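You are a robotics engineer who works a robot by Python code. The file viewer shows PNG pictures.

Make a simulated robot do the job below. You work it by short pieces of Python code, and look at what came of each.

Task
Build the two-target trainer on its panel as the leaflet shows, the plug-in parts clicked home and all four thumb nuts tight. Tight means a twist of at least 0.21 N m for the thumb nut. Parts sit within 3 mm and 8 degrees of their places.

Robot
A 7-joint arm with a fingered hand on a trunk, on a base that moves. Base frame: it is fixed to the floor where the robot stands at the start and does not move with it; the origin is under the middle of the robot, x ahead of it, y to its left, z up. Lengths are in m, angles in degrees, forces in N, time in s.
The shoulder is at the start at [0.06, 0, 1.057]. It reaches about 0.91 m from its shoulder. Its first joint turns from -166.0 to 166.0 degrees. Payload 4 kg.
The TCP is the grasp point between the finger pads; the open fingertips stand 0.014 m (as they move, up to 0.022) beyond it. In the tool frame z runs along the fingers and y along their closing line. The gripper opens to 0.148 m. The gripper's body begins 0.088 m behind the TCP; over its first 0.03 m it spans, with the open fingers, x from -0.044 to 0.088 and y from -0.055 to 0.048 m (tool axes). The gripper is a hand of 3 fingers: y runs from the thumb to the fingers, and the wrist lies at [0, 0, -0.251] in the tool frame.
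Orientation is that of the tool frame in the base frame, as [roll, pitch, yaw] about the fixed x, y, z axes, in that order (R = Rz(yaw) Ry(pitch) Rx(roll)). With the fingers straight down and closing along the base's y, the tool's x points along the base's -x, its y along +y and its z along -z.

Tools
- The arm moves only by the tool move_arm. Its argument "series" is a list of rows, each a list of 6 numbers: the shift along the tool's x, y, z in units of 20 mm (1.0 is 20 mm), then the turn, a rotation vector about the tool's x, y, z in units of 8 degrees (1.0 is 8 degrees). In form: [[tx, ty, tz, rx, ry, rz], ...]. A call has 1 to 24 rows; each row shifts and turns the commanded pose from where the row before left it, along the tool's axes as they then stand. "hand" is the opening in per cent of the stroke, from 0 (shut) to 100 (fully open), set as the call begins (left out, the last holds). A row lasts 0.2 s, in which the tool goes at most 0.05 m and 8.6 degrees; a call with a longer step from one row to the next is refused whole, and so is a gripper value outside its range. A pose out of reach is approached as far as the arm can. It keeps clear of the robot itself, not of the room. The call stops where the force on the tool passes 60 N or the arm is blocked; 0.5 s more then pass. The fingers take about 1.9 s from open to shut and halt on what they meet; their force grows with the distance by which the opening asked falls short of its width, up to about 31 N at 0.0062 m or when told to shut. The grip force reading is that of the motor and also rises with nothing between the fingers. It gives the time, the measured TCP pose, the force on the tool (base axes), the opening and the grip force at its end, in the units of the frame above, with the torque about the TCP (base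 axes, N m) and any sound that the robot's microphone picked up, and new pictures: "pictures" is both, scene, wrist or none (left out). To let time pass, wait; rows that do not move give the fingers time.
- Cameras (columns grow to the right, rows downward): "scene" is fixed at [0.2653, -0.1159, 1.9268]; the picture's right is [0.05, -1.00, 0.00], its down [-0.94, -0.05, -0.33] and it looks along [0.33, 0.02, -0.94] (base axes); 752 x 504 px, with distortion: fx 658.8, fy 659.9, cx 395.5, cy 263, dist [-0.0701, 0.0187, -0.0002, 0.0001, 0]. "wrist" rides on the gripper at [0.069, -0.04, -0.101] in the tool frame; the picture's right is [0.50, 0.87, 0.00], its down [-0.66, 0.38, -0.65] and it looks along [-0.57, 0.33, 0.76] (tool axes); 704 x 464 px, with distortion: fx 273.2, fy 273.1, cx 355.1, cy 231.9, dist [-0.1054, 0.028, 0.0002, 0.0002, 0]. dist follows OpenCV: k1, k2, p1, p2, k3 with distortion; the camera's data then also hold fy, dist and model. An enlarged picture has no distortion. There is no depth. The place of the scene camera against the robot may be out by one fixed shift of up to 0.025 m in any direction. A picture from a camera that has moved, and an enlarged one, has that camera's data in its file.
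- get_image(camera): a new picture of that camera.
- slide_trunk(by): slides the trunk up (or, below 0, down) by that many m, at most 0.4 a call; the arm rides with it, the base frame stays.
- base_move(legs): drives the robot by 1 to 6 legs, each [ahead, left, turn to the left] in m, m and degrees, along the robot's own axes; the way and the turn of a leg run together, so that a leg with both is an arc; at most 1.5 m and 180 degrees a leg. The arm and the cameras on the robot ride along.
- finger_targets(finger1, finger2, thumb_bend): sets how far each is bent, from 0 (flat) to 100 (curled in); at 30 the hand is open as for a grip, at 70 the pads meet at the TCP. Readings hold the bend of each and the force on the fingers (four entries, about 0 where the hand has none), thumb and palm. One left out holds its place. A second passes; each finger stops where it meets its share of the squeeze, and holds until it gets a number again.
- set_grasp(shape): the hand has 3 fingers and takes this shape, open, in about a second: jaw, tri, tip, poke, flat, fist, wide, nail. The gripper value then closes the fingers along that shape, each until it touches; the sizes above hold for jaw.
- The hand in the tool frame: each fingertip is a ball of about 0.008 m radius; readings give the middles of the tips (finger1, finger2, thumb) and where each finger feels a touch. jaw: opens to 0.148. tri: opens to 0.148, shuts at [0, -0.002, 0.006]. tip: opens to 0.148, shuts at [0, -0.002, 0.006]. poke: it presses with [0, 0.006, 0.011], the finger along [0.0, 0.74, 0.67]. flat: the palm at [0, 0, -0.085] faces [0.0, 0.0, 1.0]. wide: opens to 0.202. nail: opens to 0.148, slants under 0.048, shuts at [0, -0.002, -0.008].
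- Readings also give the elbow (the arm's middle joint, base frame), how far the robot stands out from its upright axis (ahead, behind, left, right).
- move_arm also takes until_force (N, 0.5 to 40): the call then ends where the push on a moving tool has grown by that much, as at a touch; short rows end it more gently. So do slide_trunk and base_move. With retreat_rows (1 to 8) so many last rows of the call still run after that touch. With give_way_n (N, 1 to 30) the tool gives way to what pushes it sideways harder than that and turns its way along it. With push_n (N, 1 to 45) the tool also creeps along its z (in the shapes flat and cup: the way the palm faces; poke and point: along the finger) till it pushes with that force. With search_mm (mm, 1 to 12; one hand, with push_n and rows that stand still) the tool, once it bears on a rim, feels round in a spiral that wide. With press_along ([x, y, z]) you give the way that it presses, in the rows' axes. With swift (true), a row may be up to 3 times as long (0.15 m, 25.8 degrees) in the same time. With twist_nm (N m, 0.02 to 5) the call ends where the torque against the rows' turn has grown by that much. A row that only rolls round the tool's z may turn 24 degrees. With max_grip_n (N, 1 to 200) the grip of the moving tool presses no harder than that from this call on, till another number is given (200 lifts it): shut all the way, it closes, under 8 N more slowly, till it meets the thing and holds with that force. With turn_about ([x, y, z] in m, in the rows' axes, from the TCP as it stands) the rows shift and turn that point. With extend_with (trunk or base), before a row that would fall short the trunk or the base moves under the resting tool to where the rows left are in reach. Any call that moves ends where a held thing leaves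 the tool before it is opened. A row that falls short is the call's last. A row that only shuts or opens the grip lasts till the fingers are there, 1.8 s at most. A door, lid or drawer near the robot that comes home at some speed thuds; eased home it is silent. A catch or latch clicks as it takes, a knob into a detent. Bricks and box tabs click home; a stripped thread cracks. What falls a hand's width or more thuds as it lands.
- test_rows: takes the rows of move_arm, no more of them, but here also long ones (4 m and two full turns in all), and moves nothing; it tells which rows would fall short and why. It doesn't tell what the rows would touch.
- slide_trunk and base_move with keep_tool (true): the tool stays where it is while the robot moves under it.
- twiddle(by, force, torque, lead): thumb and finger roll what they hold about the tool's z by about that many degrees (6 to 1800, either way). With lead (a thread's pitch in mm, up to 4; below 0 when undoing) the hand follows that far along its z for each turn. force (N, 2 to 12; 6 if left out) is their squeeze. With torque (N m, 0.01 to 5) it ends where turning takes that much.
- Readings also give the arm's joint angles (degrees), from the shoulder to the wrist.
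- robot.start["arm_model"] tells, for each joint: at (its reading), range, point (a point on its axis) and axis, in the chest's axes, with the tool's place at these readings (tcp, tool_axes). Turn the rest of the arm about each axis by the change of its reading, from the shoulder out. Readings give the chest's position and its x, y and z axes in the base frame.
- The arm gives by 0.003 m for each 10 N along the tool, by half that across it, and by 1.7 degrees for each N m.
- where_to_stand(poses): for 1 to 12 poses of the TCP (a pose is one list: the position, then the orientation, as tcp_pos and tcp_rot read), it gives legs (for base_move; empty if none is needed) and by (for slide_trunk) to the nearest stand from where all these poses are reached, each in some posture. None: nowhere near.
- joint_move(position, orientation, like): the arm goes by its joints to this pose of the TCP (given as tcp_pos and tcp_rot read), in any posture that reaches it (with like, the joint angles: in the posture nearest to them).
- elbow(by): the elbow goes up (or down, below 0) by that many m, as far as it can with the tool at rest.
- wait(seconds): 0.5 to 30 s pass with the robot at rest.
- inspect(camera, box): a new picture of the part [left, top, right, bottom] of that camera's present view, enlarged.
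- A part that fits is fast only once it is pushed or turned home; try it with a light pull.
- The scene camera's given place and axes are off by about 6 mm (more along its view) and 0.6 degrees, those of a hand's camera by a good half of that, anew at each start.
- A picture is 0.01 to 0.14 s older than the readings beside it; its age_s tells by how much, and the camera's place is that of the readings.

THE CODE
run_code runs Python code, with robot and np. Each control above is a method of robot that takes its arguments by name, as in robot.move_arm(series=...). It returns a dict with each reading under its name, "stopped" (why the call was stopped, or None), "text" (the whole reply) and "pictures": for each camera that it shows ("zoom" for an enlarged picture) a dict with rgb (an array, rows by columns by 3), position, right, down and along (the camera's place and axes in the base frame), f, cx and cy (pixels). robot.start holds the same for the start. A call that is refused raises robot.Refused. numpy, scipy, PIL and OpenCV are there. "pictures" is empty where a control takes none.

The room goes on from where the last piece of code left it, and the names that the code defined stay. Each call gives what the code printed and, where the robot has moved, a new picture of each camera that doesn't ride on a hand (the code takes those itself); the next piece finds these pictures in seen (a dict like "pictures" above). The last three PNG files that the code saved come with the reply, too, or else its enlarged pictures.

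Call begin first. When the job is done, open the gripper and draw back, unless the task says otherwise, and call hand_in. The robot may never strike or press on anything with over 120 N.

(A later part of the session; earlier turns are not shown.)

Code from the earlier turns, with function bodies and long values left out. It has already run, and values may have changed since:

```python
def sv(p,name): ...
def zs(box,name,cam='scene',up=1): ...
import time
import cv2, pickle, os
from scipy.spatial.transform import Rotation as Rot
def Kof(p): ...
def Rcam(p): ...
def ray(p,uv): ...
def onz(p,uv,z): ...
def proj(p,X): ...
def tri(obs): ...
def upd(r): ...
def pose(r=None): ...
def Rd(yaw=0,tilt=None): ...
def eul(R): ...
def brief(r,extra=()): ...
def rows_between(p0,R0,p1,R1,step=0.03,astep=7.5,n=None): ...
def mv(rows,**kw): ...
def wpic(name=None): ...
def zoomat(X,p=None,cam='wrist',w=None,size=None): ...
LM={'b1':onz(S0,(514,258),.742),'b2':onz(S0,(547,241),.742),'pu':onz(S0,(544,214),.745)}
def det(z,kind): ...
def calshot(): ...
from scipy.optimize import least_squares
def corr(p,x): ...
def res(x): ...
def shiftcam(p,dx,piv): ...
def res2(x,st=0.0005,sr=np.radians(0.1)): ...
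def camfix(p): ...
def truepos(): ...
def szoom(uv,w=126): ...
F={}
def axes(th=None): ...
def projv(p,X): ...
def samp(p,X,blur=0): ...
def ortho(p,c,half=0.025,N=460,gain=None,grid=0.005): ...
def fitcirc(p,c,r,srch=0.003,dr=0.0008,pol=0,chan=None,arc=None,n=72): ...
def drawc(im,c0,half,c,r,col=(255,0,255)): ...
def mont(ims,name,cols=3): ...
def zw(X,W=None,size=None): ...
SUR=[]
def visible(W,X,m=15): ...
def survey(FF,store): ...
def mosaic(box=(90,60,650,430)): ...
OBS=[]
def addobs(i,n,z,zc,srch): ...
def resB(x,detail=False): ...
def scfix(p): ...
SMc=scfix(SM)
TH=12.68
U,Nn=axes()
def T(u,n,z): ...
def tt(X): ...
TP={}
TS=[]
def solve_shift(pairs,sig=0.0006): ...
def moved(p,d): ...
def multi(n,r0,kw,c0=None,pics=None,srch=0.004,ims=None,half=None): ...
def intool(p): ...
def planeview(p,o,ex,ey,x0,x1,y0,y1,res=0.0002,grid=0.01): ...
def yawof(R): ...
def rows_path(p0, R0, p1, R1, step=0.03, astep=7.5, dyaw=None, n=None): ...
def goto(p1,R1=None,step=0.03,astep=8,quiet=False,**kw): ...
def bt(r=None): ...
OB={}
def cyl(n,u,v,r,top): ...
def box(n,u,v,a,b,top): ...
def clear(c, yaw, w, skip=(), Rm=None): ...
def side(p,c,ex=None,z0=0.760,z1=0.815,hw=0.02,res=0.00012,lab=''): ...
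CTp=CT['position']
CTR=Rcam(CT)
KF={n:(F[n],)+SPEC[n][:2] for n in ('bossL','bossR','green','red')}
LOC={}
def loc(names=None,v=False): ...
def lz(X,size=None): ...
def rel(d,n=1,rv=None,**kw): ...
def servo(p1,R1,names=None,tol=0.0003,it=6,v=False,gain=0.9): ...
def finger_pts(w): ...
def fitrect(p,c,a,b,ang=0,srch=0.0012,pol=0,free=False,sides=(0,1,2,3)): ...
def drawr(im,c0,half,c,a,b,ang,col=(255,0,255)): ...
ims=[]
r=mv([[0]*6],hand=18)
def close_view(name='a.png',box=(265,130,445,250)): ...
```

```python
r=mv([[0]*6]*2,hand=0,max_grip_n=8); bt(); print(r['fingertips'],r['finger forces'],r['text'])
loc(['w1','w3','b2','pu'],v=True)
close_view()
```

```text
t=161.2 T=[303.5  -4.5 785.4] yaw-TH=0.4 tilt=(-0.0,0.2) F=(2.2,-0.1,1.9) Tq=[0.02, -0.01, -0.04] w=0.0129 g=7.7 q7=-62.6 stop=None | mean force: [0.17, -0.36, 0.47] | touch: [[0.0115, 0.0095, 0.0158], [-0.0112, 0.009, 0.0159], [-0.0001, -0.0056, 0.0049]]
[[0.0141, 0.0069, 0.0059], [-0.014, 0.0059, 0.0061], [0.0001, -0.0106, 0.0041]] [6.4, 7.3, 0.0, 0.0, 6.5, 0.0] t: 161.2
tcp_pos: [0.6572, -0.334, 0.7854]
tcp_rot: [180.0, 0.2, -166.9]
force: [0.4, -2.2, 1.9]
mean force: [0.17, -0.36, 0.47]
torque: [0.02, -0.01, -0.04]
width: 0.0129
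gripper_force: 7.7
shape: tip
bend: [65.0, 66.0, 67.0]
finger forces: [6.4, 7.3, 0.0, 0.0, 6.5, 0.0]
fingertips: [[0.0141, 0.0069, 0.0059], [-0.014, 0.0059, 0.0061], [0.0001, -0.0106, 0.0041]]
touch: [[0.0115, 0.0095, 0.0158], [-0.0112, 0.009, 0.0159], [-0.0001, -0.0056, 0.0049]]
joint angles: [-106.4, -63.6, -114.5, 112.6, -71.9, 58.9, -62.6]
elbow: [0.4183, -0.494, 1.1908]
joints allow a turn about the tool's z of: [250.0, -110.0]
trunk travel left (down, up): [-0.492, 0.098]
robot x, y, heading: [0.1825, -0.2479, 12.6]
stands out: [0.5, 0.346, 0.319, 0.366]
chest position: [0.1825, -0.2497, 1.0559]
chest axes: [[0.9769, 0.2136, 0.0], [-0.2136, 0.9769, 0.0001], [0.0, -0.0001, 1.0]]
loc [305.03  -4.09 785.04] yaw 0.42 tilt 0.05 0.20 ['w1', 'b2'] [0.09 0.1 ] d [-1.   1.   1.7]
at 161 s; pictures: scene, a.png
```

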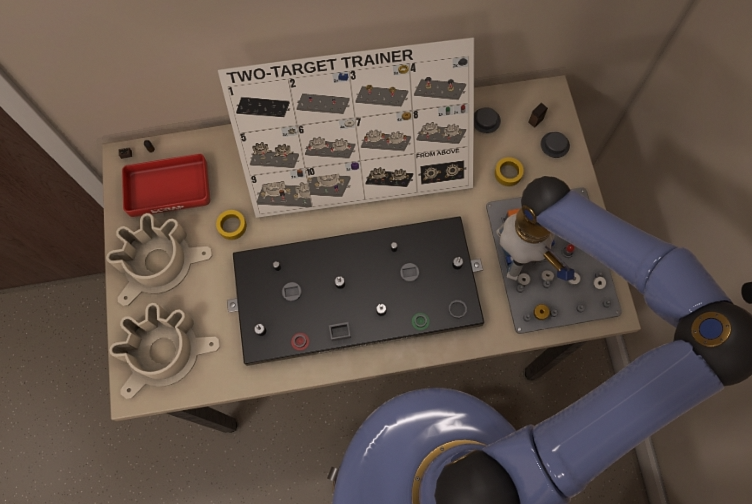

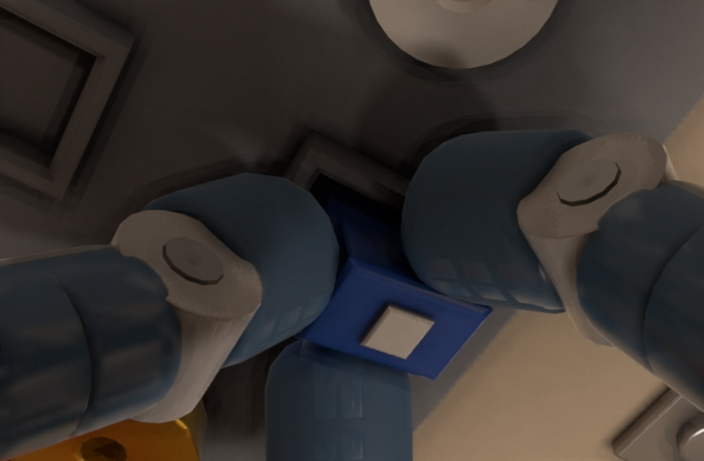

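```python
def pnp(p,pts,uvs,t0,R0=np.eye(3)):
    pts=np.array(pts,float); uvs=np.array(uvs,float)
    f=lambda x:(projv(p,pts@(Rot.from_rotvec(x[3:]).as_matrix()@R0).T+x[:3])-uvs).ravel()
    s=least_squares(f,np.r_[t0,0,0,0],x_scale=[.001]*3+[.05]*3)
    return s.x[:3],np.degrees(s.x[3:]),s.fun.round(1)
z=intool(close_view(None))
# tool frame: x toward robot, y left, z down ; origin top centre
print(pnp(z,[[.0068,-.0108,0],[.0068,.0108,0],[-.0068,.0108,0],[-.0068,-.0108,0],[.007,-.011,.0135],[0,0,-0.001]],[(351,258),(491,308),(433,379),(300,340),(331,205),(399,331)],[0,0.003,0.007]))
z=close_view('a.png',box=(296,150,414,228))
```

```text
(array([-0.0016,  0.0075,  0.0089]), array([10.8179, -5.2876, -0.5652]), array([ 0.5,  1.5, -3. ,  0.7,  2.4,  2.6,  2. ,  0.3, -0.7, -2.8, -1.2, -2.2]))
at 161 s; pictures: a.png
```

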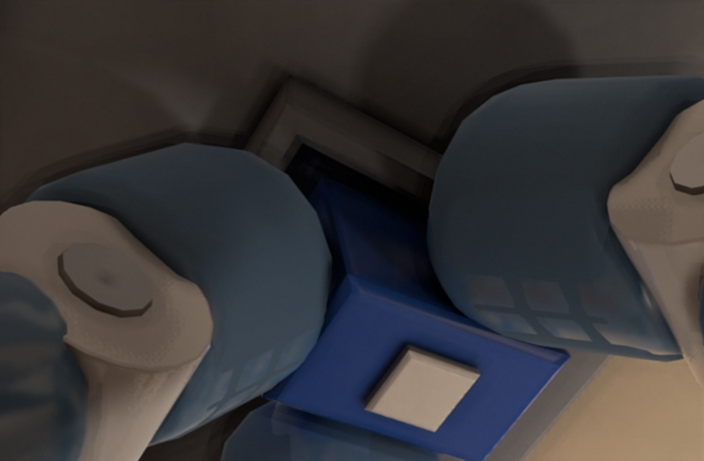

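```python
r=mv([[0]*6]*2,hand=19); bt()
r=rel([0,0,0.04],n=3); loc(['w1','w3','b2','pu'],v=True)
z=lz(LM['b1']); d=det(z,'b'); print(tt(onz(z,d[1],LM['b1'][2]))*1000); sv(z,'a.png')
goto(T(0.2,-0.01,0.87),quiet=True); goto(T(0.055,0.0,0.87),quiet=True)
for sh,h in (('tip',15),('nail',15)):
    upd(robot.set_grasp(shape=sh)); mv([[0]*6]*2,hand=h); mv([[0]*6]*3)
    goto(T(0.055,0.0,0.803 if sh=='tip' else 0.795),Rd(TH),quiet=True)
    for k in range(30):
        r=rel([0,0,-0.001],rest=2)
        if r['mean force'][2]>3.5: break
    loc(['bossR','bossL','green','red'],v=True); bt(); print(r['fingertips'],r['finger forces'])
    close_view('b.png' if sh=='tip' else 'c.png',box=(255,130,455,262))
    goto(T(0.055,0.0,0.87),quiet=True)
```

```text
t=162.5 T=[303.1  -4.6 784.9] yaw-TH=0.4 tilt=(-0.0,0.1) F=(-0.2,1.0,-0.7) Tq=[-0.02, 0.02, -0.01] w=0.0274 g=0.1 q7=-62.6 stop=None | mean force: [0.32, -0.68, 0.39]
loc [304.32  -5.28 823.54] yaw 0.36 tilt 0.08 0.11 ['w1', 'b2'] [0.14 0.14] d [ 0.6 -1.4  1.3]
[301.8949  -4.9612 779.3007]
loc [ 54.41   0.47 797.2 ] yaw -0.07 tilt -0.11 0.07 ['bossR'] [0.] d [0.1 0.2 0. ]
t=177.5 T=[ 54.8   1.4 796.3] yaw-TH=-0.1 tilt=(-0.1,0.0) F=(-0.1,0.6,5.5) Tq=[-0.03, 0.03, 0.0] w=0.0221 g=0.2 q7=-25.2 stop=None | mean force: [0.79, -0.15, 6.08] | touch: [[0.0151, 0.0081, 0.0151], [-0.015, 0.0099, 0.0149], [-0.0004, -0.0201, 0.0149]]
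[[0.0155, 0.009, 0.0059], [-0.0167, 0.0085, 0.006], [0.0001, -0.0185, 0.0058]] [1.5, 0.3, 0.0, 0.0, 4.1, 0.1]
loc [ 54.55   1.99 781.17] yaw -0.11 tilt 0.41 0.21 [] [] d [0. 0. 0.]
t=196.4 T=[ 53.8   1.  781.8] yaw-TH=0.0 tilt=(0.6,0.1) F=(-1.5,0.2,6.7) Tq=[-0.22, -0.05, 0.0] w=0.022 g=0.0 q7=-23.6 stop=None | mean force: [0.07, 1.62, 6.0] | touch: [-, -, [-0.0001, -0.036, -0.0049]]
[[0.0153, 0.0093, -0.008], [-0.0166, 0.0086, -0.0085], [0.0004, -0.0189, -0.0093]] [0.0, 0.1, 0.0, 0.1, 6.5, 0.0]
at 198 s; pictures: scene, a.png, b.png, c.png
```

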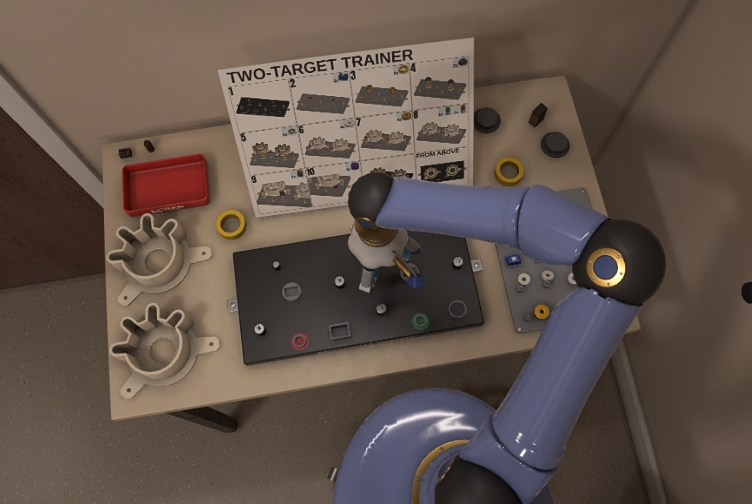

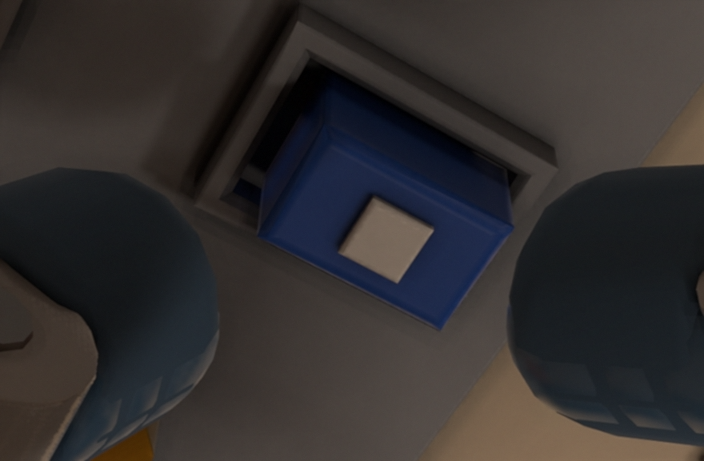

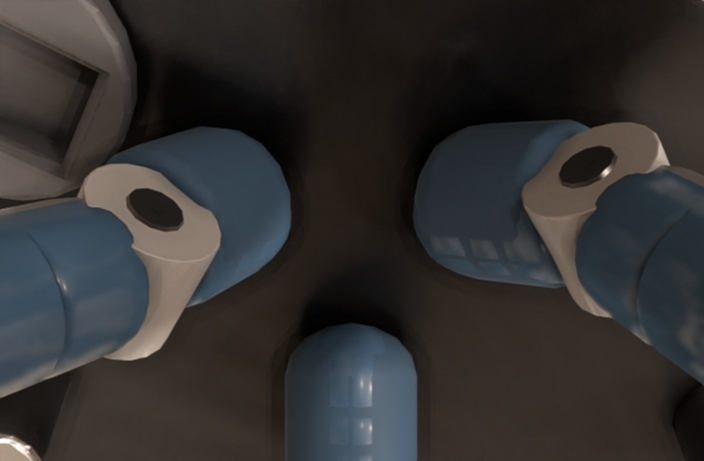

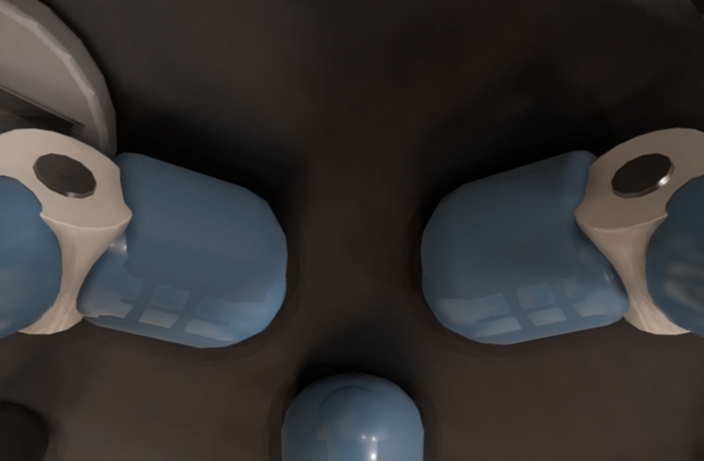

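```python
def finger_pts(w):
    r=w/2+8; B=np.array([40,-84.]); E=np.array([r,7.2]); L1,L2=48,55.5; d=min(np.linalg.norm(E-B),L1+L2-0.01); e=(E-B)/np.linalg.norm(E-B)
    a=(L1*L1-L2*L2+d*d)/2/d; K=B+a*e+np.sqrt(L1*L1-a*a)*np.array([e[1],-e[0]])
    pts=[(E+(K-E)*s,9+0.8*s) for s in np.linspace(0,1,15)]+[(K+(B-K)*s,10) for s in np.linspace(0.1,1,8)]
    out=[]
    for az in (30,150,270):
        c,s=np.cos(np.radians(az)),np.sin(np.radians(az))
        out+=[[q[0]*c,q[0]*s,q[1],rad] for q,rad in pts]
    out+=[[0,0,-125,48],[75,-43,-110,22]]
    return np.array(out)
def servo(p1,R1,names=None,tol=0.0005,ztol=0.0006,it=7,v=False,gain=0.8):
    for k in range(it):
        p,R=loc(names,v); e=p1-p; rv=Rot.from_matrix(R1@R.T).as_rotvec()
        if np.linalg.norm(e[:2])<tol and abs(e[2])<ztol and np.degrees(np.linalg.norm(rv))<0.5: break
        if np.linalg.norm(e)>0.012: raise RuntimeError('far')
        rel(e*gain,rv=rv*gain if np.degrees(np.linalg.norm(rv))>0.3 else None,rest=1)
    else: p,R=loc(names,v); e=p1-p
    print('servo',k,np.round(np.array([e@U,e@Nn,e[2]])*1000,2),'ang %.2f'%np.degrees(Rot.from_matrix(R1@R.T).magnitude()),LOC['used'])
    return p,R
upd(robot.set_grasp(shape='tip')); mv([[0]*6]*2,hand=18)
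LM['b1']=T(0.3019,-0.00496,0.7793); KF['b1']=(LM['b1'],None,None)
goto(T(0.3042,-0.005,0.87),Rd(TH),quiet=True); goto(T(0.3042,-0.005,0.80),Rd(TH)); servo(T(0.3042,-0.005,0.797),Rd(TH),tol=0.001,ztol=0.002)
rel([0,0,-0.009],n=2,rest=1); servo(T(0.3042,-0.005,0.7862),Rd(TH),ztol=0.0003)
r=mv([[0]*6]*2,hand=0,max_grip_n=6); bt(); print(r['fingertips'],r['finger forces'])
loc(['w1','w3','b2','pu'],v=True)
z=close_view('a.png',box=(296,150,414,228))
```

```text
t=205.0 T=[305.9  -6.4 801.1] yaw-TH=-0.1 tilt=(-0.0,-0.1) F=(-0.2,-0.5,-0.8) Tq=[0.0, 0.0, -0.02] w=0.0262 g=0.0 q7=-63.6 stop=None
servo 4 [ 0.03 -0.18 -0.66] ang 0.18 ['w1', 'b1', 'b2']
servo 1 [-0.41 -0.14 -0.28] ang 0.23 ['w1', 'b1']
t=209.8 T=[304.5  -5.2 785.6] yaw-TH=-0.1 tilt=(0.2,-0.0) F=(-0.8,-0.4,-0.2) Tq=[0.02, 0.02, 0.02] w=0.0145 g=5.7 q7=-62.2 stop=None | mean force: [-0.32, -0.16, 0.67] | touch: [[0.0063, 0.0068, 0.0055], [-0.0076, 0.007, 0.0059], [-0.0008, -0.0076, 0.0062]]
[[0.0121, 0.0067, 0.0052], [-0.0139, 0.0071, 0.0051], [-0.0007, -0.0132, 0.0051]] [4.7, 4.5, 0.1, 0.1, 4.6, 0.0]
loc [304.5   -4.59 785.4 ] yaw -0.18 tilt 0.12 0.06 ['w1'] [0.] d [0.4 0.1 0.1]
at 210 s; pictures: scene, a.png
```

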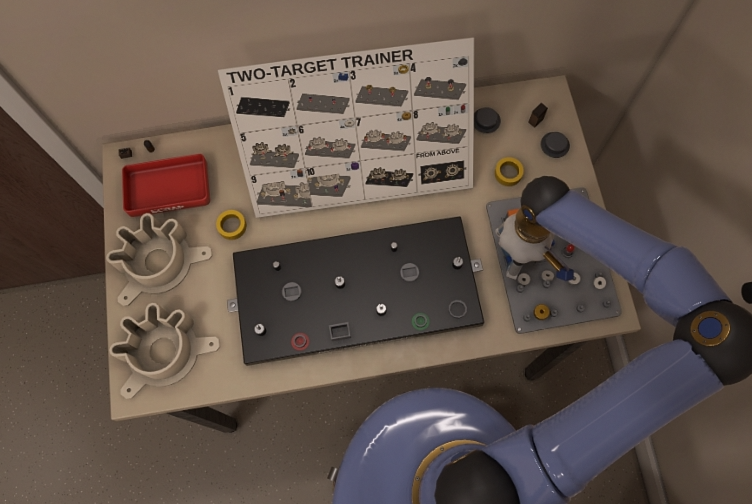

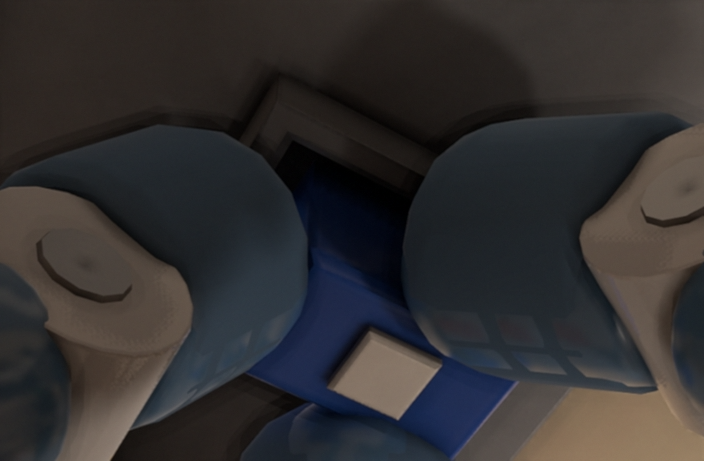

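```python
p_g,R_g=LOC['p'],LOC['R']
rel([0,0,0.012],n=4); rel([0,0,0.05],n=3); bt()
for k in ('b1',): KF.pop(k,None); OB.pop(k,None)
goto(T(0.10,0.0,0.86),Rd(TH),quiet=True); goto(T(-0.1046,0.0,0.85),Rd(TH))
goto(T(-0.1046,0.0,0.818),Rd(TH))
loc(v=True)
z=robot.inspect(camera='wrist',box=[296,135,414,222])['pictures']['zoom']; 
sv(np.clip(z['rgb']*1.8,0,255).astype(np.uint8),'a.png'); ZT=intool(z); sv(LOC['W'],'b.png')
```

```text
t=211.9 T=[303.   -6.3 848.2] yaw-TH=-0.1 tilt=(0.2,-0.0) F=(0.5,0.3,0.0) Tq=[-0.03, -0.03, 0.0] w=0.0139 g=6.3 q7=-65.7 stop=None | touch: [[0.0069, 0.0073, 0.008], [-0.007, 0.0081, 0.007], [-0.0007, -0.0068, 0.0058]]
t=215.6 T=[-106.8    0.7  848.3] yaw-TH=-0.2 tilt=(0.2,-0.0) F=(0.5,0.5,0.5) Tq=[-0.04, 0.01, -0.03] w=0.0143 g=5.8 q7=-13.9 stop=None | touch: [[0.0061, 0.0071, 0.0066], [-0.0082, 0.0076, 0.007], [0.0002, -0.007, 0.0059]]
t=216.5 T=[-106.8   -0.1  820.7] yaw-TH=-0.1 tilt=(-0.7,0.2) F=(-0.7,0.6,0.6) Tq=[0.0, -0.02, 0.01] w=0.0143 g=6.0 q7=-12.3 stop=None | touch: [[0.0055, 0.0073, 0.0063], [-0.0077, 0.0075, 0.0071], [-0.0001, -0.0071, 0.0067]]
loc [-105.07   -1.56  817.75] yaw -0.11 tilt -0.59 0.03 [] [] d [0. 0. 0.]
at 216 s; pictures: scene, a.png, b.png
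```

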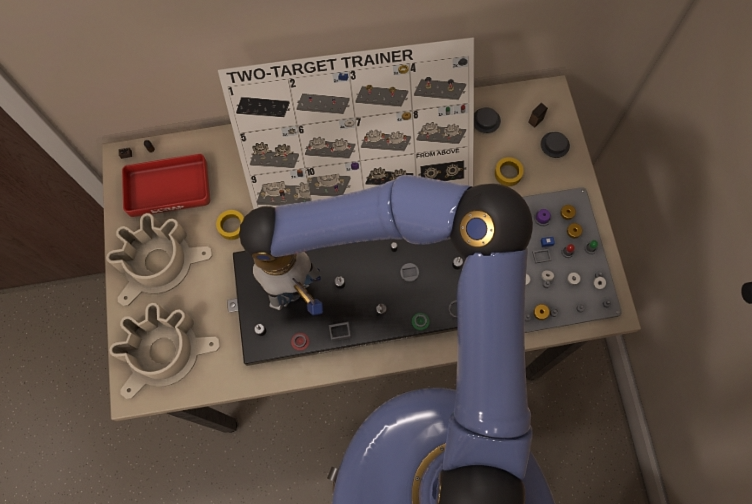

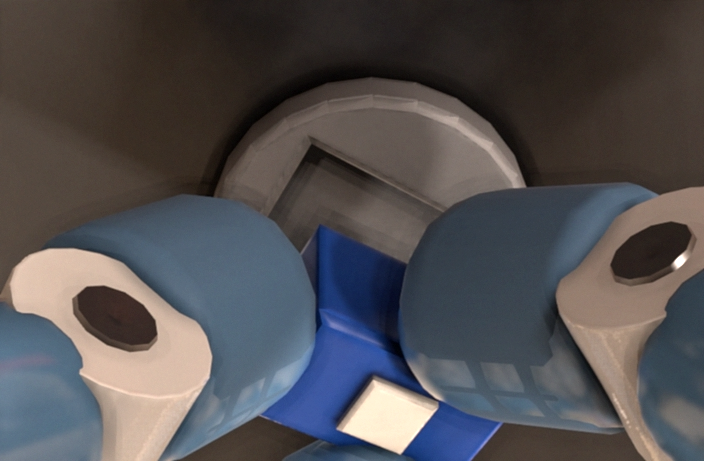

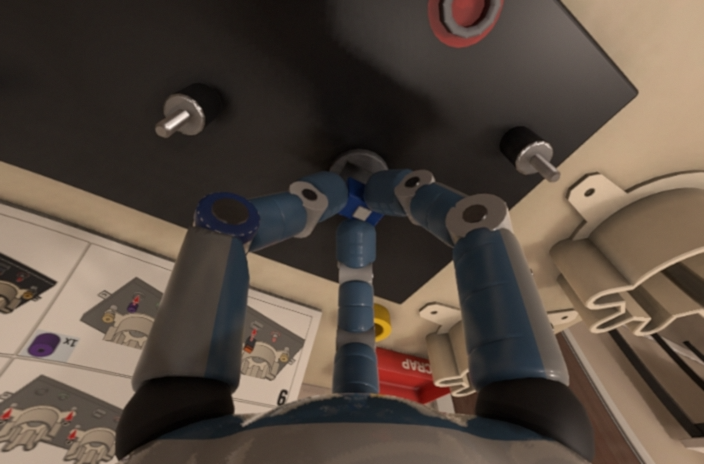

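```python
BP=[[.007,-.011,.0137],[.0068,-.0108,0.0002],[-.0068,-.0108,0.0002],[.0068,.0108,.0002],[.0034,-.0034,-.001],[.0034,.0034,-.001],[-.0034,.0034,-.001],[-.0034,-.0034,-.001]]
t_,rv_,e_=pnp(ZT,BP,[(321,225),(322,322),(259,414),(502,423),(374,376),(439,404),(401,453),(337,429)],[0,0.003,0.007]); print(t_*1000,rv_,e_)
ims=[]
for n in ('s1top','s2top'):
    z=lz(F[n]-[0,0,0.01],0.04)
    c,r1,q=fitcirc(z,F[n],0.002,srch=0.002,dr=0); print(n,(c-F[n])*1000,r1,q); im=ortho(z,F[n],0.008,N=350); drawc(im,F[n],0.008,c,r1); ims.append(im)
    X=F[n].copy(); X[2]=0.801
    c,r1,q=fitcirc(z,X,0.0085,srch=0.002,dr=0.0005); print(n,(c-X)*1000,r1,q); im=ortho(z,X,0.014,N=350); drawc(im,X,0.014,c,r1); ims.append(im)
z=lz(F['red'],0.04); c,r1,q=fitcirc(z,F['red'],0.0153,srch=0.003,chan=[-2,1,1],dr=0); print((c-F['red'])*1000,r1,q); im=ortho(z,F['red'],0.02,N=350); drawc(im,F['red'],0.02,c,r1); ims.append(im)
z=lz(F['bossL'],0.04); im=ortho(z,F['bossL'],0.02,N=350); drawc(im,F['bossL'],0.02,F['bossL'],0.0177); drawr(im,F['bossL'],0.02,F['bossL'],0.026,0.018,0); ims.append(im)
mont(ims,'a.png')
print([(o['n'],round(o['ang']*abs(camfix(o['z'])['position'][2]-F[o['n']][2])*1000,2)) for o in OBS if o['q']>0.95 and o['i']>=0 and o['n'][0] in 'brg'])
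```

```text
[-4.2398  5.8345 11.9892] [3.2259 5.242  1.5356] [  5.    6.    2.9  -1.8  -4.2  -2.3  11.1 -13.7  -0.9   7.3  -6.9   6.4  -6.5  -0.3  -0.5  -1.8]
s1top [-1.0968 -1.8534  0.    ] 0.002 0.8472222222222222
s1top [-1.1354 -1.6325  0.    ] 0.008827303335399663 0.8194444444444444
s2top [1.019  1.0478 0.    ] 0.002 0.3611111111111111
s2top [-2.3584  0.3127  0.    ] 0.008568413339889532 0.5555555555555556
[-1.1661 -0.5994  0.    ] 0.0153 0.5555555555555556
[('bossR', np.float64(17.45)), ('bossL', np.float64(17.49)), ('green', np.float64(15.47)), ('bossR', np.float64(17.36)), ('bossL', np.float64(17.39)), ('bossL', np.float64(17.44)), ('red', np.float64(15.49)), ('bossL', np.float64(17.43)), ('red', np.float64(15.54)), ('bossL', np.float64(17.45)), ('red', np.float64(15.52)), ('bossR', np.float64(17.45)), ('red', np.float64(15.54)), ('bossR', np.float64(17.51)), ('bossR', np.float64(17.52)), ('green', np.float64(15.6)), ('bossR', np.float64(17.46)), ('green', np.float64(15.52)), ('bossR', np.float64(17.48))]
at 216 s; pictures: a.png
```

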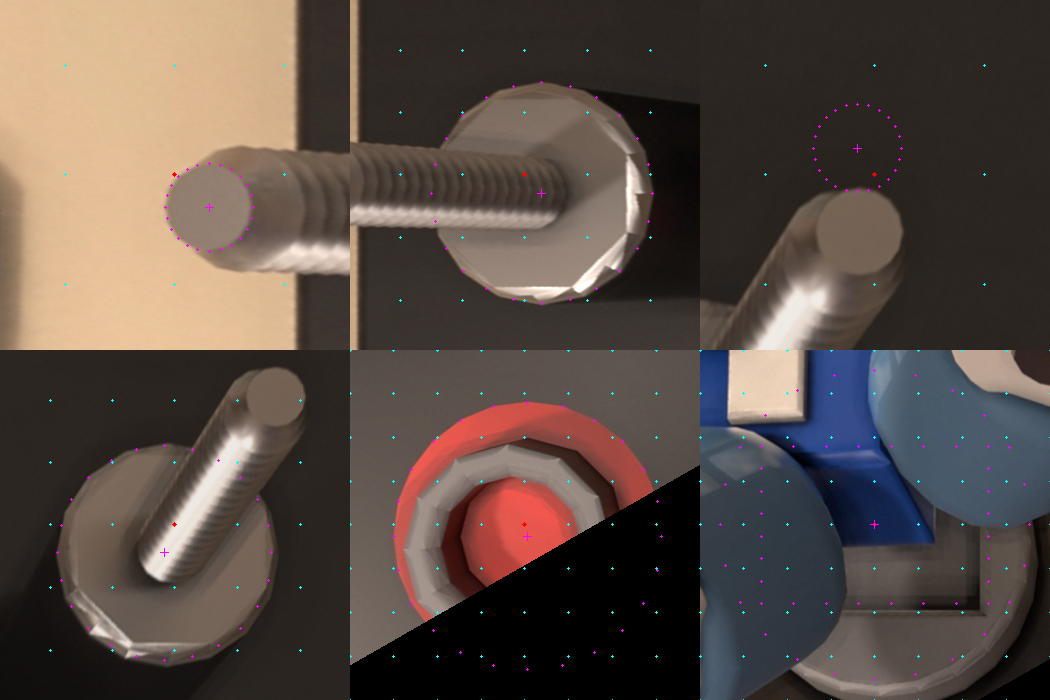

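```python
ims=[]
def pics(n): return [SMc]+[o['zc'][n] for o in SUR if n in o['zc']]
for n,X in (('rect',T(-0.033,-0.0885,0.792)),('buzz',T(0.180,-0.082,0.786)),('green',T(0.1107,-0.092,0.787)),('s3top',T(0.0454,-0.0623,0.801))):
    pp=pics(n); pp=[pp[0]]+sorted(pp[1:],key=lambda p:np.linalg.norm(p['position']-X))[:3]
    for p in pp: ims.append(ortho(p,X,0.021,N=336))
mont(ims,'a.png',cols=4)
```

```text
at 216 s; pictures: a.png
```

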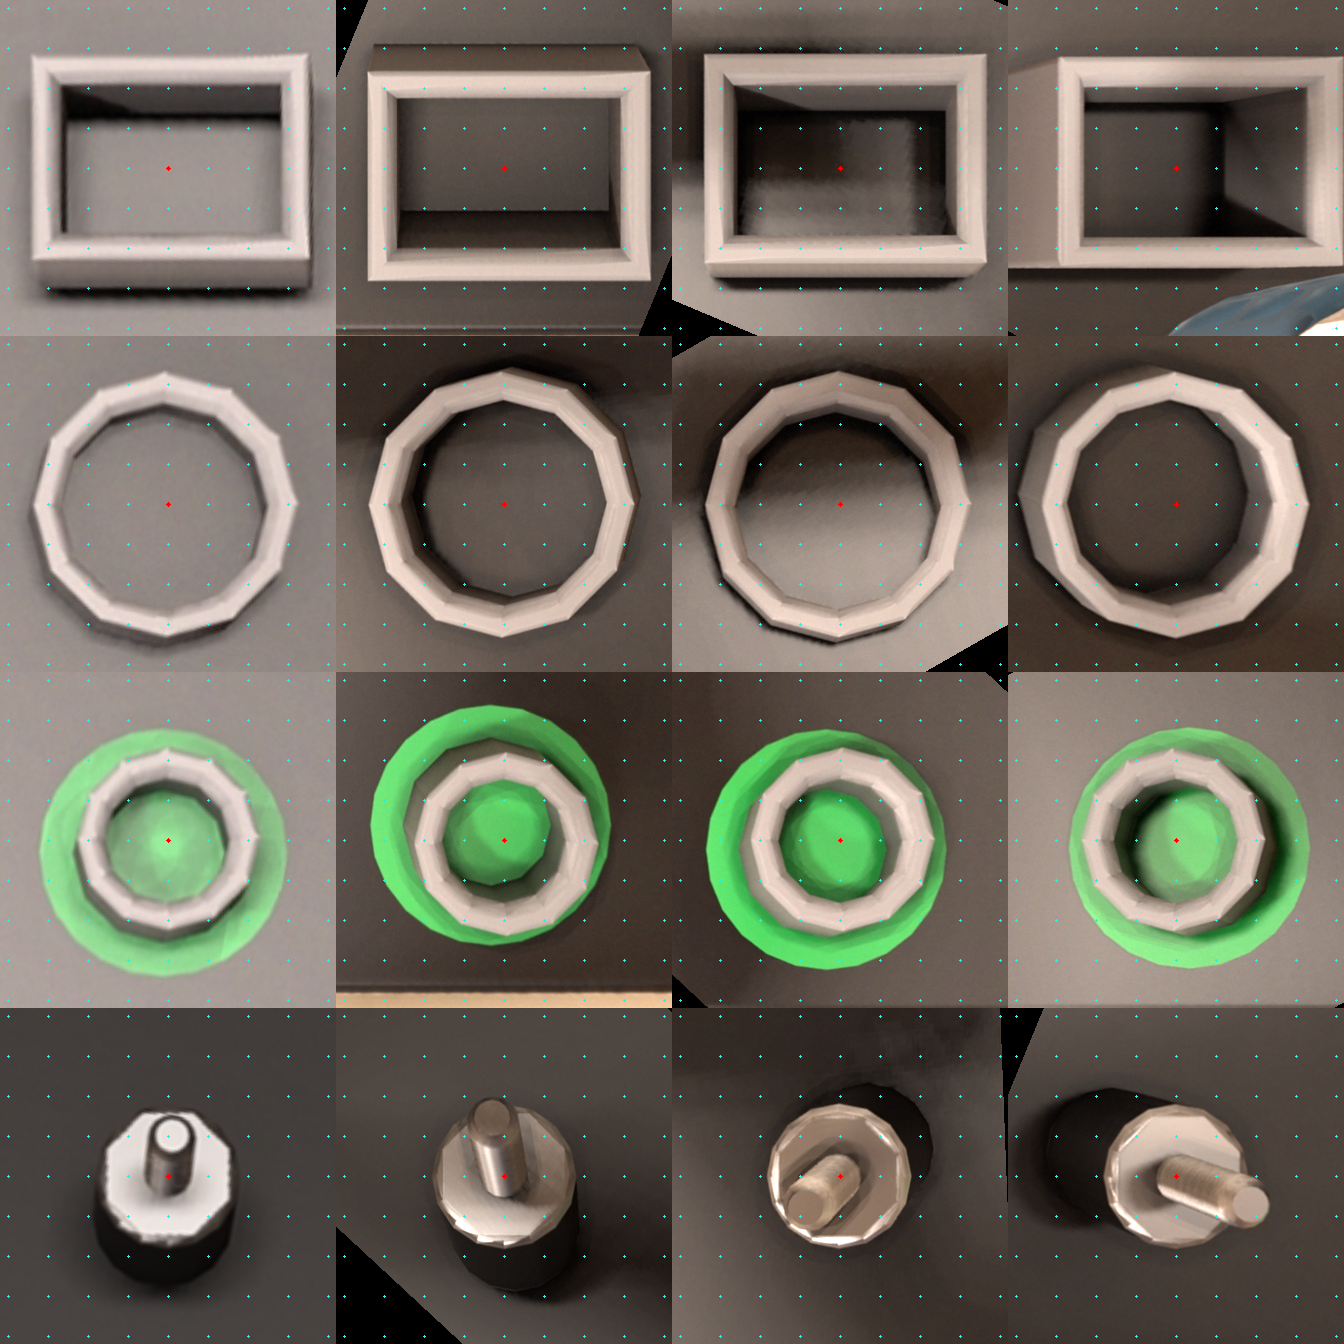

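```python
from scipy.ndimage import map_coordinates
def c_circ(c,r,n=60):
    a=np.linspace(0,2*np.pi,n,endpoint=False); E=np.c_[np.cos(a),np.sin(a),0*a]; return np.array(c)+r*E,E
def c_poly(V,k=6):
    P=[];N_=[]
    for i in range(len(V)):
        a,b=V[i],V[(i+1)%len(V)]; t=(b-a)/np.linalg.norm(b-a)
        for s in np.linspace(0.15,0.85,k): P.append(a+(b-a)*s); N_.append([t[1],-t[0],0])
    return np.array(P),np.array(N_)
def c_rect(c,a,b,ang=0,k=12):
    ex,ey=axes(TH+ang); return c_poly([np.array(c)+sx*a/2*ex+sy*b/2*ey for sx,sy in ((1,-1),(1,1),(-1,1),(-1,-1))],k)
def c_gon(c,r,n=12,ang=0,k=4):
    return c_poly([np.array(c)+r*(np.cos(a)*U+np.sin(a)*Nn) for a in np.radians(ang+np.arange(n)*360/n)],k)
def cat(*cs): return np.vstack([c[0] for c in cs]),np.vstack([c[1] for c in cs])
def scoremap(p,con,rng=0.005,res=0.0001):
    P,N_=con; c=P.mean(0); half=np.abs(P-c)[:,:2].max()+rng+0.001; n=int(half/res); g=np.arange(-n,n+1)*res
    X=np.stack(np.broadcast_arrays(c[0]+g[:,None],c[1]+g[None,:],c[2]),-1)
    im=np.sqrt(samp(p,X,0.7)+8); px=np.linalg.norm(c-p['position'])/p['f']
    im=cv2.GaussianBlur(im,(0,0),0.8); gx,gy=np.gradient(im,axis=(0,1)); gx=np.nan_to_num(gx)*max(px,res)/res; gy=np.nan_to_num(gy)*max(px,res)/res
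    m=int(rng/res); S=np.zeros((2*m+1,2*m+1),np.float32)
    for q,nv in zip(P,N_):
        i=int(round((q[0]-c[0])/res))+n; j=int(round((q[1]-c[1])/res))+n
        a=gx[i-m:i+m+1,j-m:j+m+1]; b=gy[i-m:i+m+1,j-m:j+m+1]
        gn=np.linalg.norm(a*nv[0]+b*nv[1],axis=2); gt=np.linalg.norm(a*nv[1]-b*nv[0],axis=2)
        s=np.maximum(gn-1.5*gt,0); S+=s/(s+0.35)
    return cv2.GaussianBlur(S,(0,0),0.8),c
def joint(maps,rng=0.003,sig=0.0015,res=0.0001):
    best=np.zeros(3)
    for g in (np.arange(-rng,rng+1e-9,0.00015),np.arange(-0.0002,0.00021,0.00004)):
        Dd=np.stack(np.meshgrid(g,g,g,indexing='ij'),-1).reshape(-1,3)+best; tot=-0.5*(Dd**2).sum(1)/sig**2; parts=[]
        for S,v in maps:
            m=(S.shape[0]-1)/2; off=-(Dd[:,:2]-Dd[:,2:3]*v[:2]/v[2]); s=map_coordinates(S,(off/res+m).T,order=1,mode='nearest'); tot+=s; parts.append(s)
        k=tot.argmax(); best=Dd[k]
    return best,[float(s[k]) for s in parts]
def findc(pp,mk,c,rng=0.003):
    # 3D place of a contour from several calibrated pictures
    c=np.array(c,float)
    for it in range(2):
        maps=[]
        for p in pp:
            S,cc=scoremap(p,mk(c),rng=rng*2); maps.append((S,cc-p['position']))
        d,sc=joint(maps,rng,sig=0.01); c=c-d
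    return c,np.round(sc,1)
F['rect'],sc=findc(pics('rect'),lambda c:c_rect(c,0.035,0.026),T(-0.0327,-0.0878,0.7943)); print(tt(F['rect'])*1000,sc)
F['buzz'],sc=findc(pics('buzz'),lambda c:c_gon(c,0.0167),T(0.1798,-0.082,0.7863)); print(tt(F['buzz'])*1000,sc)
F['sockG'],sc=findc(pics('green'),lambda c:c_gon(c,0.0115),T(0.1107,-0.092,0.7873)); print(tt(F['sockG'])*1000,sc)
F['sockR'],sc=findc(pics('red'),lambda c:c_gon(c,0.0115),T(-0.1046,-0.092,0.7873)); print(tt(F['sockR'])*1000,sc)
for k in '1234':
    X=F['s%stop'%k].copy(); X[2]=0.8005
    c,sc=findc(pics('s%stop'%k),lambda c:c_gon(c,0.009),X); print(k,(c-X)*1000,sc)
for n in ('bossL','bossR'):
    c,sc=findc(pics(n),lambda c:c_rect(c,0.026,0.018),F[n]); print(n,(c-F[n])*1000,sc)
for n in ('pinL','pinR'):
    F[n],sc=findc(pics(n),lambda c:c_gon(c,0.006),F[n]); print(n,tt(F[n])*1000,sc)
c,sc=findc([SMc]+[t['zc']['nest'] for t in TS if 'nest' in t['zc']],lambda c:c_rect(c,0.0312,0.0232),T(0.358,-0.005,0.7693)); print(tt(c)*1000,sc); F['nest']=c
sv(np.zeros((8,8,3),np.uint8),'a.png')
```

```text
[-32.56 -88.18 795.98] [30.5 19.4 35.9 19.4 36.6 34.6 30.2 26. ]
[179.7044 -82.0605 786.15  ] [35.8 35.2 37.6  8.2 37.8 36.2 37.1  0.9]
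[110.6671 -92.1463 788.09  ] [30.9 31.5 23.3  0.4 35.3 35.  34.7 26.8]
[-104.5763  -92.0771  787.94  ] [35.4  0.5 29.8 30.9 39.9 33.3 36.6 36.3]
1 [0.11 0.08 0.03] [32.6  1.1 27.  27.7 27.6 29.4 27. ]
2 [0.   0.15 0.26] [28.6 28.2 26.9 26.6 26.6 29.3 28.5 20.2 28.  26.8]
3 [0.04 0.08 0.12] [26.2 28.6 28.6 34.5 21.1 28.3 26.8 21.1 26.1]
4 [0.19 0.   0.19] [34.9 25.1 25.5  0.5 28.1 23.8 25.7 28.4]
bossL [-0.04 -0.11  0.86] [27.  19.2 17.1 17.  16.7 14.1 19.6 16.6]
bossR [-0.11  0.    0.75] [26.8 14.6 15.7 15.7 16.6 15.8 17.5 18.6 16.5]
pinL [-127.6267   50.1354  800.8305] [38.4 37.  37.4 37.7 37.6 23.9]
pinR [ 87.6649  50.0994 800.9887] [36.8 37.2 37.7 29.1 32.9 34.  27.3 36.7 36.9]
[357.9256  -4.8295 768.62  ] [36.7 30.5 28.4 31.8 28.3 18.1]
at 216 s; pictures: a.png
```

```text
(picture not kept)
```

```python
def atz(X,z): X=np.array(X,float).copy(); X[2]=z; return X
KC={}
for n in ('bossL','bossR'): KC[n]=c_circ(F[n],0.01745); KC[n+'p']=c_rect(atz(F[n],0.7861),0.026,0.018,k=8)
for n in ('green','red'): KC[n]=c_circ(F[n],0.0155)
KC['rect']=c_rect(F['rect'],0.035,0.026); KC['buzz']=c_gon(F['buzz'],0.0167)
for n in ('sockG','sockR'): KC[n]=c_gon(F[n],0.0115)
for k in '1234': KC['sp'+k]=c_gon(atz(F['s%stop'%k],0.8007),0.009); KC['st'+k]=c_circ(F['s%stop'%k],0.002,24)
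for n in ('pinL','pinR'): KC[n]=c_gon(F[n],0.006,k=3)
KC['nest']=c_rect(F['nest'],0.0312,0.0232); KC['nest1']=c_rect(F['nest']-0.055*U,0.0312,0.0232)
KC['w1']=c_circ(TP['w1'],0.01105); KC['w3']=c_circ(TP['w3'],0.01105)
KC['pu']=c_circ(LM['pu'],0.003,24); KC['b2']=c_rect(LM['b2'],0.0068,0.0068,-2.3,k=6)
def vis2(W,X,rad=0):
    uv=proj(W,X); v=X-W['position']; d=v@W['along']
    return d>0.05 and -5<uv[0]<709 and -10<uv[1]<390 and np.linalg.norm(v)<0.33 and np.degrees(np.arccos(d/np.linalg.norm(v)))<58 and -v[2]/np.linalg.norm(v)>0.3
def loc(names=None,v=False,nmax=7):
    W=wpic(); Wc=camfix(W)
    cand=[n for n in (names or KC) if n in KC and vis2(W,KC[n][0].mean(0))]
    cand.sort(key=lambda n:np.linalg.norm(KC[n][0].mean(0)-W['position'])); maps=[];zs_=[];used=[]
    for n in cand[:nmax+3]:
        con=KC[n]; c=con[0].mean(0); rad=np.abs(con[0]-c).max()
        z=None
        for zz in zs_:
            uv=projv(zz,con[0])
            if uv.min()>25 and uv[:,0].max()<680 and uv[:,1].max()<440: z=zz; break
        if z is None:
            if len(zs_)>=nmax: continue
            z=zw(c,W,size=max(0.045,2*rad+0.014)); zs_.append(z)
        S,cc=scoremap(z,con,rng=0.006); maps.append((S,cc-z['position'])); used.append(n)
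    d,sc=joint(maps,0.0033) if maps else (np.zeros(3),[])
    R=Rcam(Wc)@CTR.T; p=Wc['position']+d-R@CTp
    used=[f"{n}:{s/len(KC[n][0]):.2f}" for n,s in zip(used,sc) if s/len(KC[n][0])>0.12]
    LOC.update(p=p,R=R,d=d,W=W,used=used,Wc=moved(Wc,d))
    if v: print('loc',np.round(tt(p)*1000,2),'yaw %.2f'%((yawof(R)-TH+180)%360-180),'tilt %.2f %.2f'%(np.degrees(R[:,2]@U),np.degrees(R[:,2]@Nn)),used,'d',np.round(d*1000,1))
    return p,R
t0=time.time(); loc(v=True); print(time.time()-t0)
def wire(p,im,c,R,a,b,h,col=(0,255,0)):
    V=np.array([[sx*a/2,sy*b/2,sz*h] for sz in (0,1) for sx,sy in ((1,1),(-1,1),(-1,-1),(1,-1))])@R.T+c
    uv=projv(p,V)
    for i,j in [(0,1),(1,2),(2,3),(3,0),(4,5),(5,6),(6,7),(7,4),(0,4),(1,5),(2,6),(3,7)]:
        cv2.line(im,tuple(np.round(uv[i]*8).astype(int)),tuple(np.round(uv[j]*8).astype(int)),col,1,cv2.LINE_AA,3)
z=robot.inspect(camera='wrist',box=[296,150,414,237])['pictures']['zoom']; ZT=intool(z)
im=np.clip(z['rgb']*1.8,0,255).astype(np.uint8).copy(); sv(cv2.resize(im,None,fx=2,fy=2,interpolation=cv2.INTER_CUBIC),'a.png')
```

```text
loc [-105.08   -0.06  819.06] yaw -0.11 tilt -0.59 0.03 ['st2:0.58', 'sockR:0.32', 'sp2:0.66', 'st1:0.48', 'red:0.33', 'bossL:0.16', 'sp1:0.61', 'pinL:0.14'] d [1.5 0.3 1.3]
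12.920608282089233
at 216 s; pictures: a.png
```

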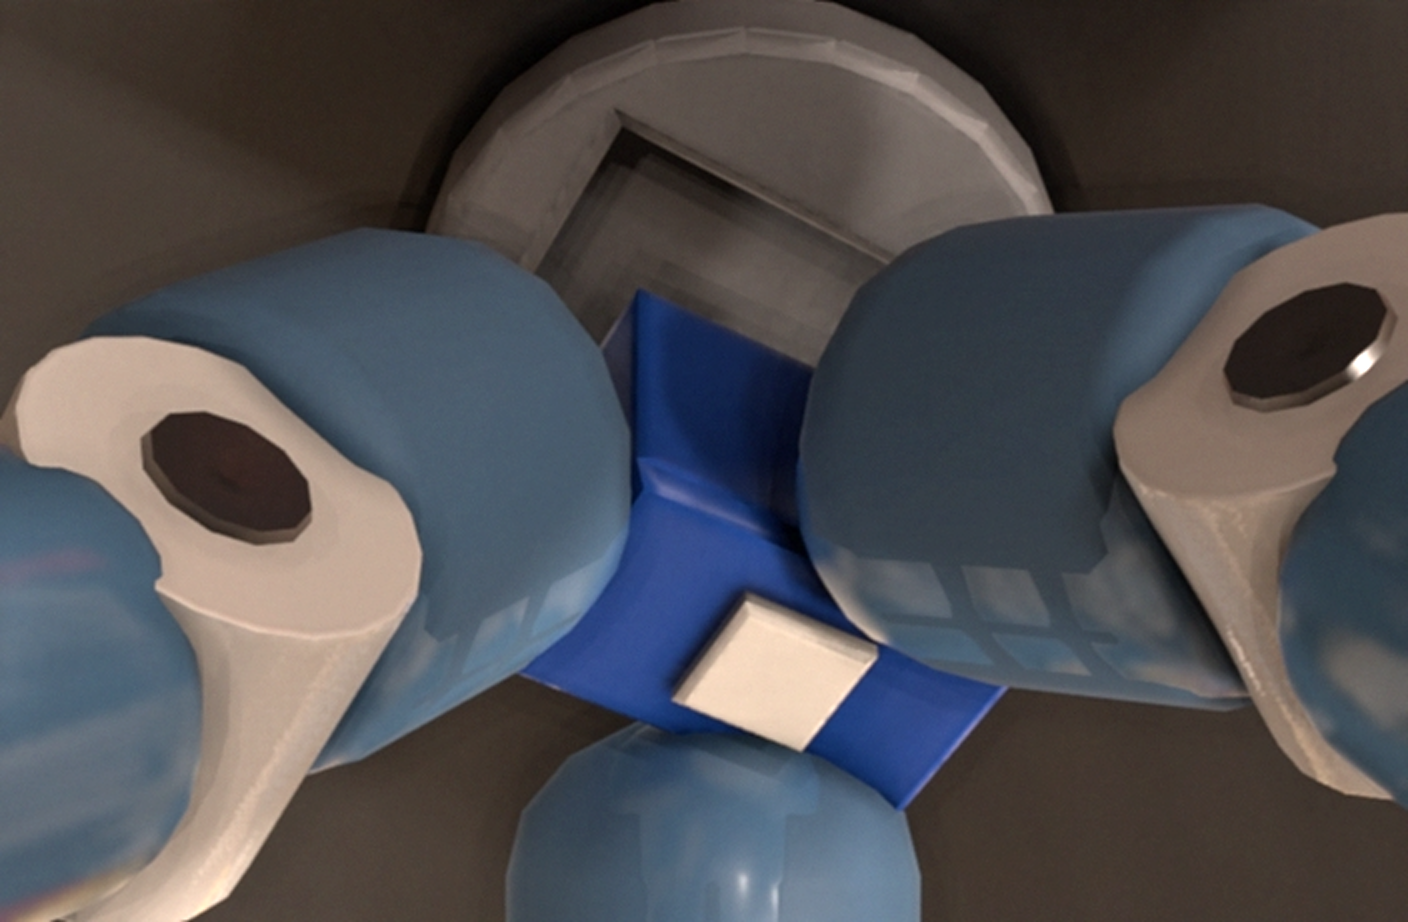

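```python
BP=[[.007,-.011,.014],[.007,-.011,0.0006],[-.0068,.0108,0.0002],[.0034,-.0034,-.0013],[.0034,.0034,-.0013],[-.0034,.0034,-.0014],[-.0034,-.0034,-.0014]]
uv=np.array([(641,289),(641,460),(902,808),(750,600),(878,656),(802,749),(672,699)])/2-0.25
t_,rv_,e_=pnp(ZT,BP,uv,[0,0.003,0.007]); print(t_*1000,rv_,e_)
def pnpz(p,pts,uvs,t0,sz=0.0005,R0=np.eye(3)):
    pts=np.array(pts,float); uvs=np.array(uvs,float)
    f=lambda x:np.r_[(projv(p,pts@(Rot.from_rotvec(x[3:]).as_matrix()@R0).T+x[:3])-uvs).ravel()/1.5,(x[2]-t0[2])/sz]
    s=least_squares(f,np.r_[t0,0,0,0],x_scale=[.001]*3+[.05]*3)
    return s.x[:3],np.degrees(s.x[3:]),s.fun.round(1)
t_,rv_,e_=pnpz(ZT,BP,uv,[0,0.003,0.0078]); print(t_*1000,rv_,e_)
Rb=Rot.from_rotvec(np.radians(rv_)).as_matrix(); print('bottom',(t_+Rb@[0,0,0.014])*1000)
wire(ZT,im,t_,Rb,0.014,0.022,0.014); sv(cv2.resize(im,None,fx=1.5,fy=1.5),'a.png')
```

```text
[-1.86   4.841  9.366] [ 3.3743  5.1217 -1.8871] [ 0.  -1.6 -1.3  1.1 -2.3  3.  -0.6  1.2 -1.3 -1.6  1.2 -1.8  4.3 -0.4]
[-1.2463  4.4671  8.3543] [ 3.6303  5.1973 -1.7556] [-0.4 -2.1 -1.1  0.5 -1.3  2.4 -0.3  1.  -0.4 -0.8  0.9 -0.8  2.6  0.1  1.1]
bottom [ 0.0073  3.5626 22.2687]
at 216 s; pictures: a.png
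```

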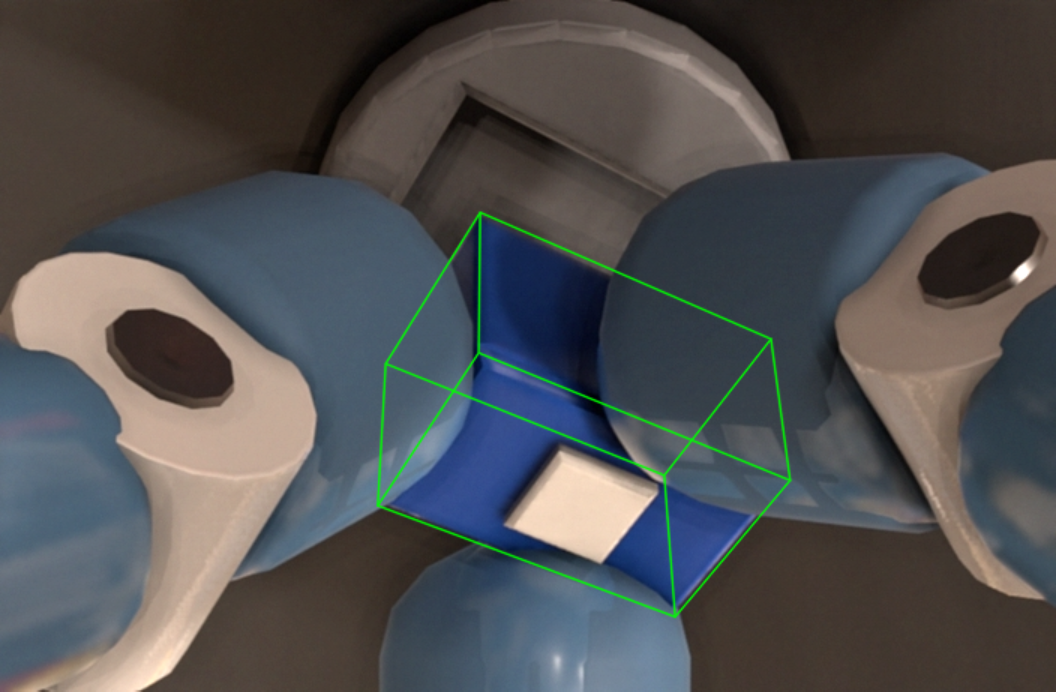

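```python
def hold_target(bot_tool,Rb,X,Rw):
    R=Rw@Rb.T; return np.array(X)-R@bot_tool,R
bot=t_+Rb@[0,0,0.014]
p1,R1=hold_target(bot,Rb,atz(F['bossL'],0.7885),Rd(TH))
goto(p1+[0,0,0.003],R1,step=0.004,astep=3); servo(p1,R1,ztol=0.001)
def bright(z,g=1.8): return np.clip(z['rgb']*g,0,255).astype(np.uint8).copy()
i1=bright(close_view(None,(296,140,414,218)))
r=rel([0,0,-0.010],n=10,until_force=3); bt(); p,R=loc(v=True); print('bottom',tt(p+R@bot)*1000)
i2=bright(close_view(None,(296,140,414,218))); mont([i1,i2],'a.png')
```

```text
t=217.6 T=[-102.2   -3.   810.7] yaw-TH=-1.5 tilt=(-3.4,4.8) F=(-0.3,-0.3,-0.9) Tq=[0.0, 0.0, 0.0] w=0.014 g=5.0 q7=-4.9 stop=None | touch: [[0.0042, 0.0067, 0.009], [-0.0081, 0.0074, 0.0125], [0.0, -0.0059, 0.0055]]
servo 2 [ 0.07  0.07 -0.23] ang 0.48 ['st2:0.61', 'sockR:0.40', 'red:0.36', 'sp2:0.51', 'st1:0.39', 'sp1:0.45']
t=220.4 T=[-104.3   -3.7  809.1] yaw-TH=-1.7 tilt=(-3.4,4.9) F=(-0.1,-0.1,1.1) Tq=[0.0, 0.02, 0.0] w=0.0136 g=6.4 q7=-4.6 stop=stopped in row 5: the force on the tool changed by as much as was asked; the commanded pose now lies on the row's line, as far along as the tool got | touch: [[0.005, 0.0075, 0.01], [-0.0081, 0.008, 0.0129], [0.0002, -0.0057, 0.0059]] | stopped in row 5: the force on the tool changed by as much as was asked; the commanded pose now lies on the row's line, as far along as the tool got
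loc [-102.93   -3.07  808.77] yaw -1.56 tilt -3.41 4.94 ['st2:0.63', 'sockR:0.41', 'red:0.39', 'sp2:0.52', 'st1:0.42', 'bossL:0.12', 'sp1:0.51'] d [ 0.2  0.2 -0. ]
bottom [-107.8102   -1.0785  786.8478]
at 220 s; pictures: scene, a.png
```

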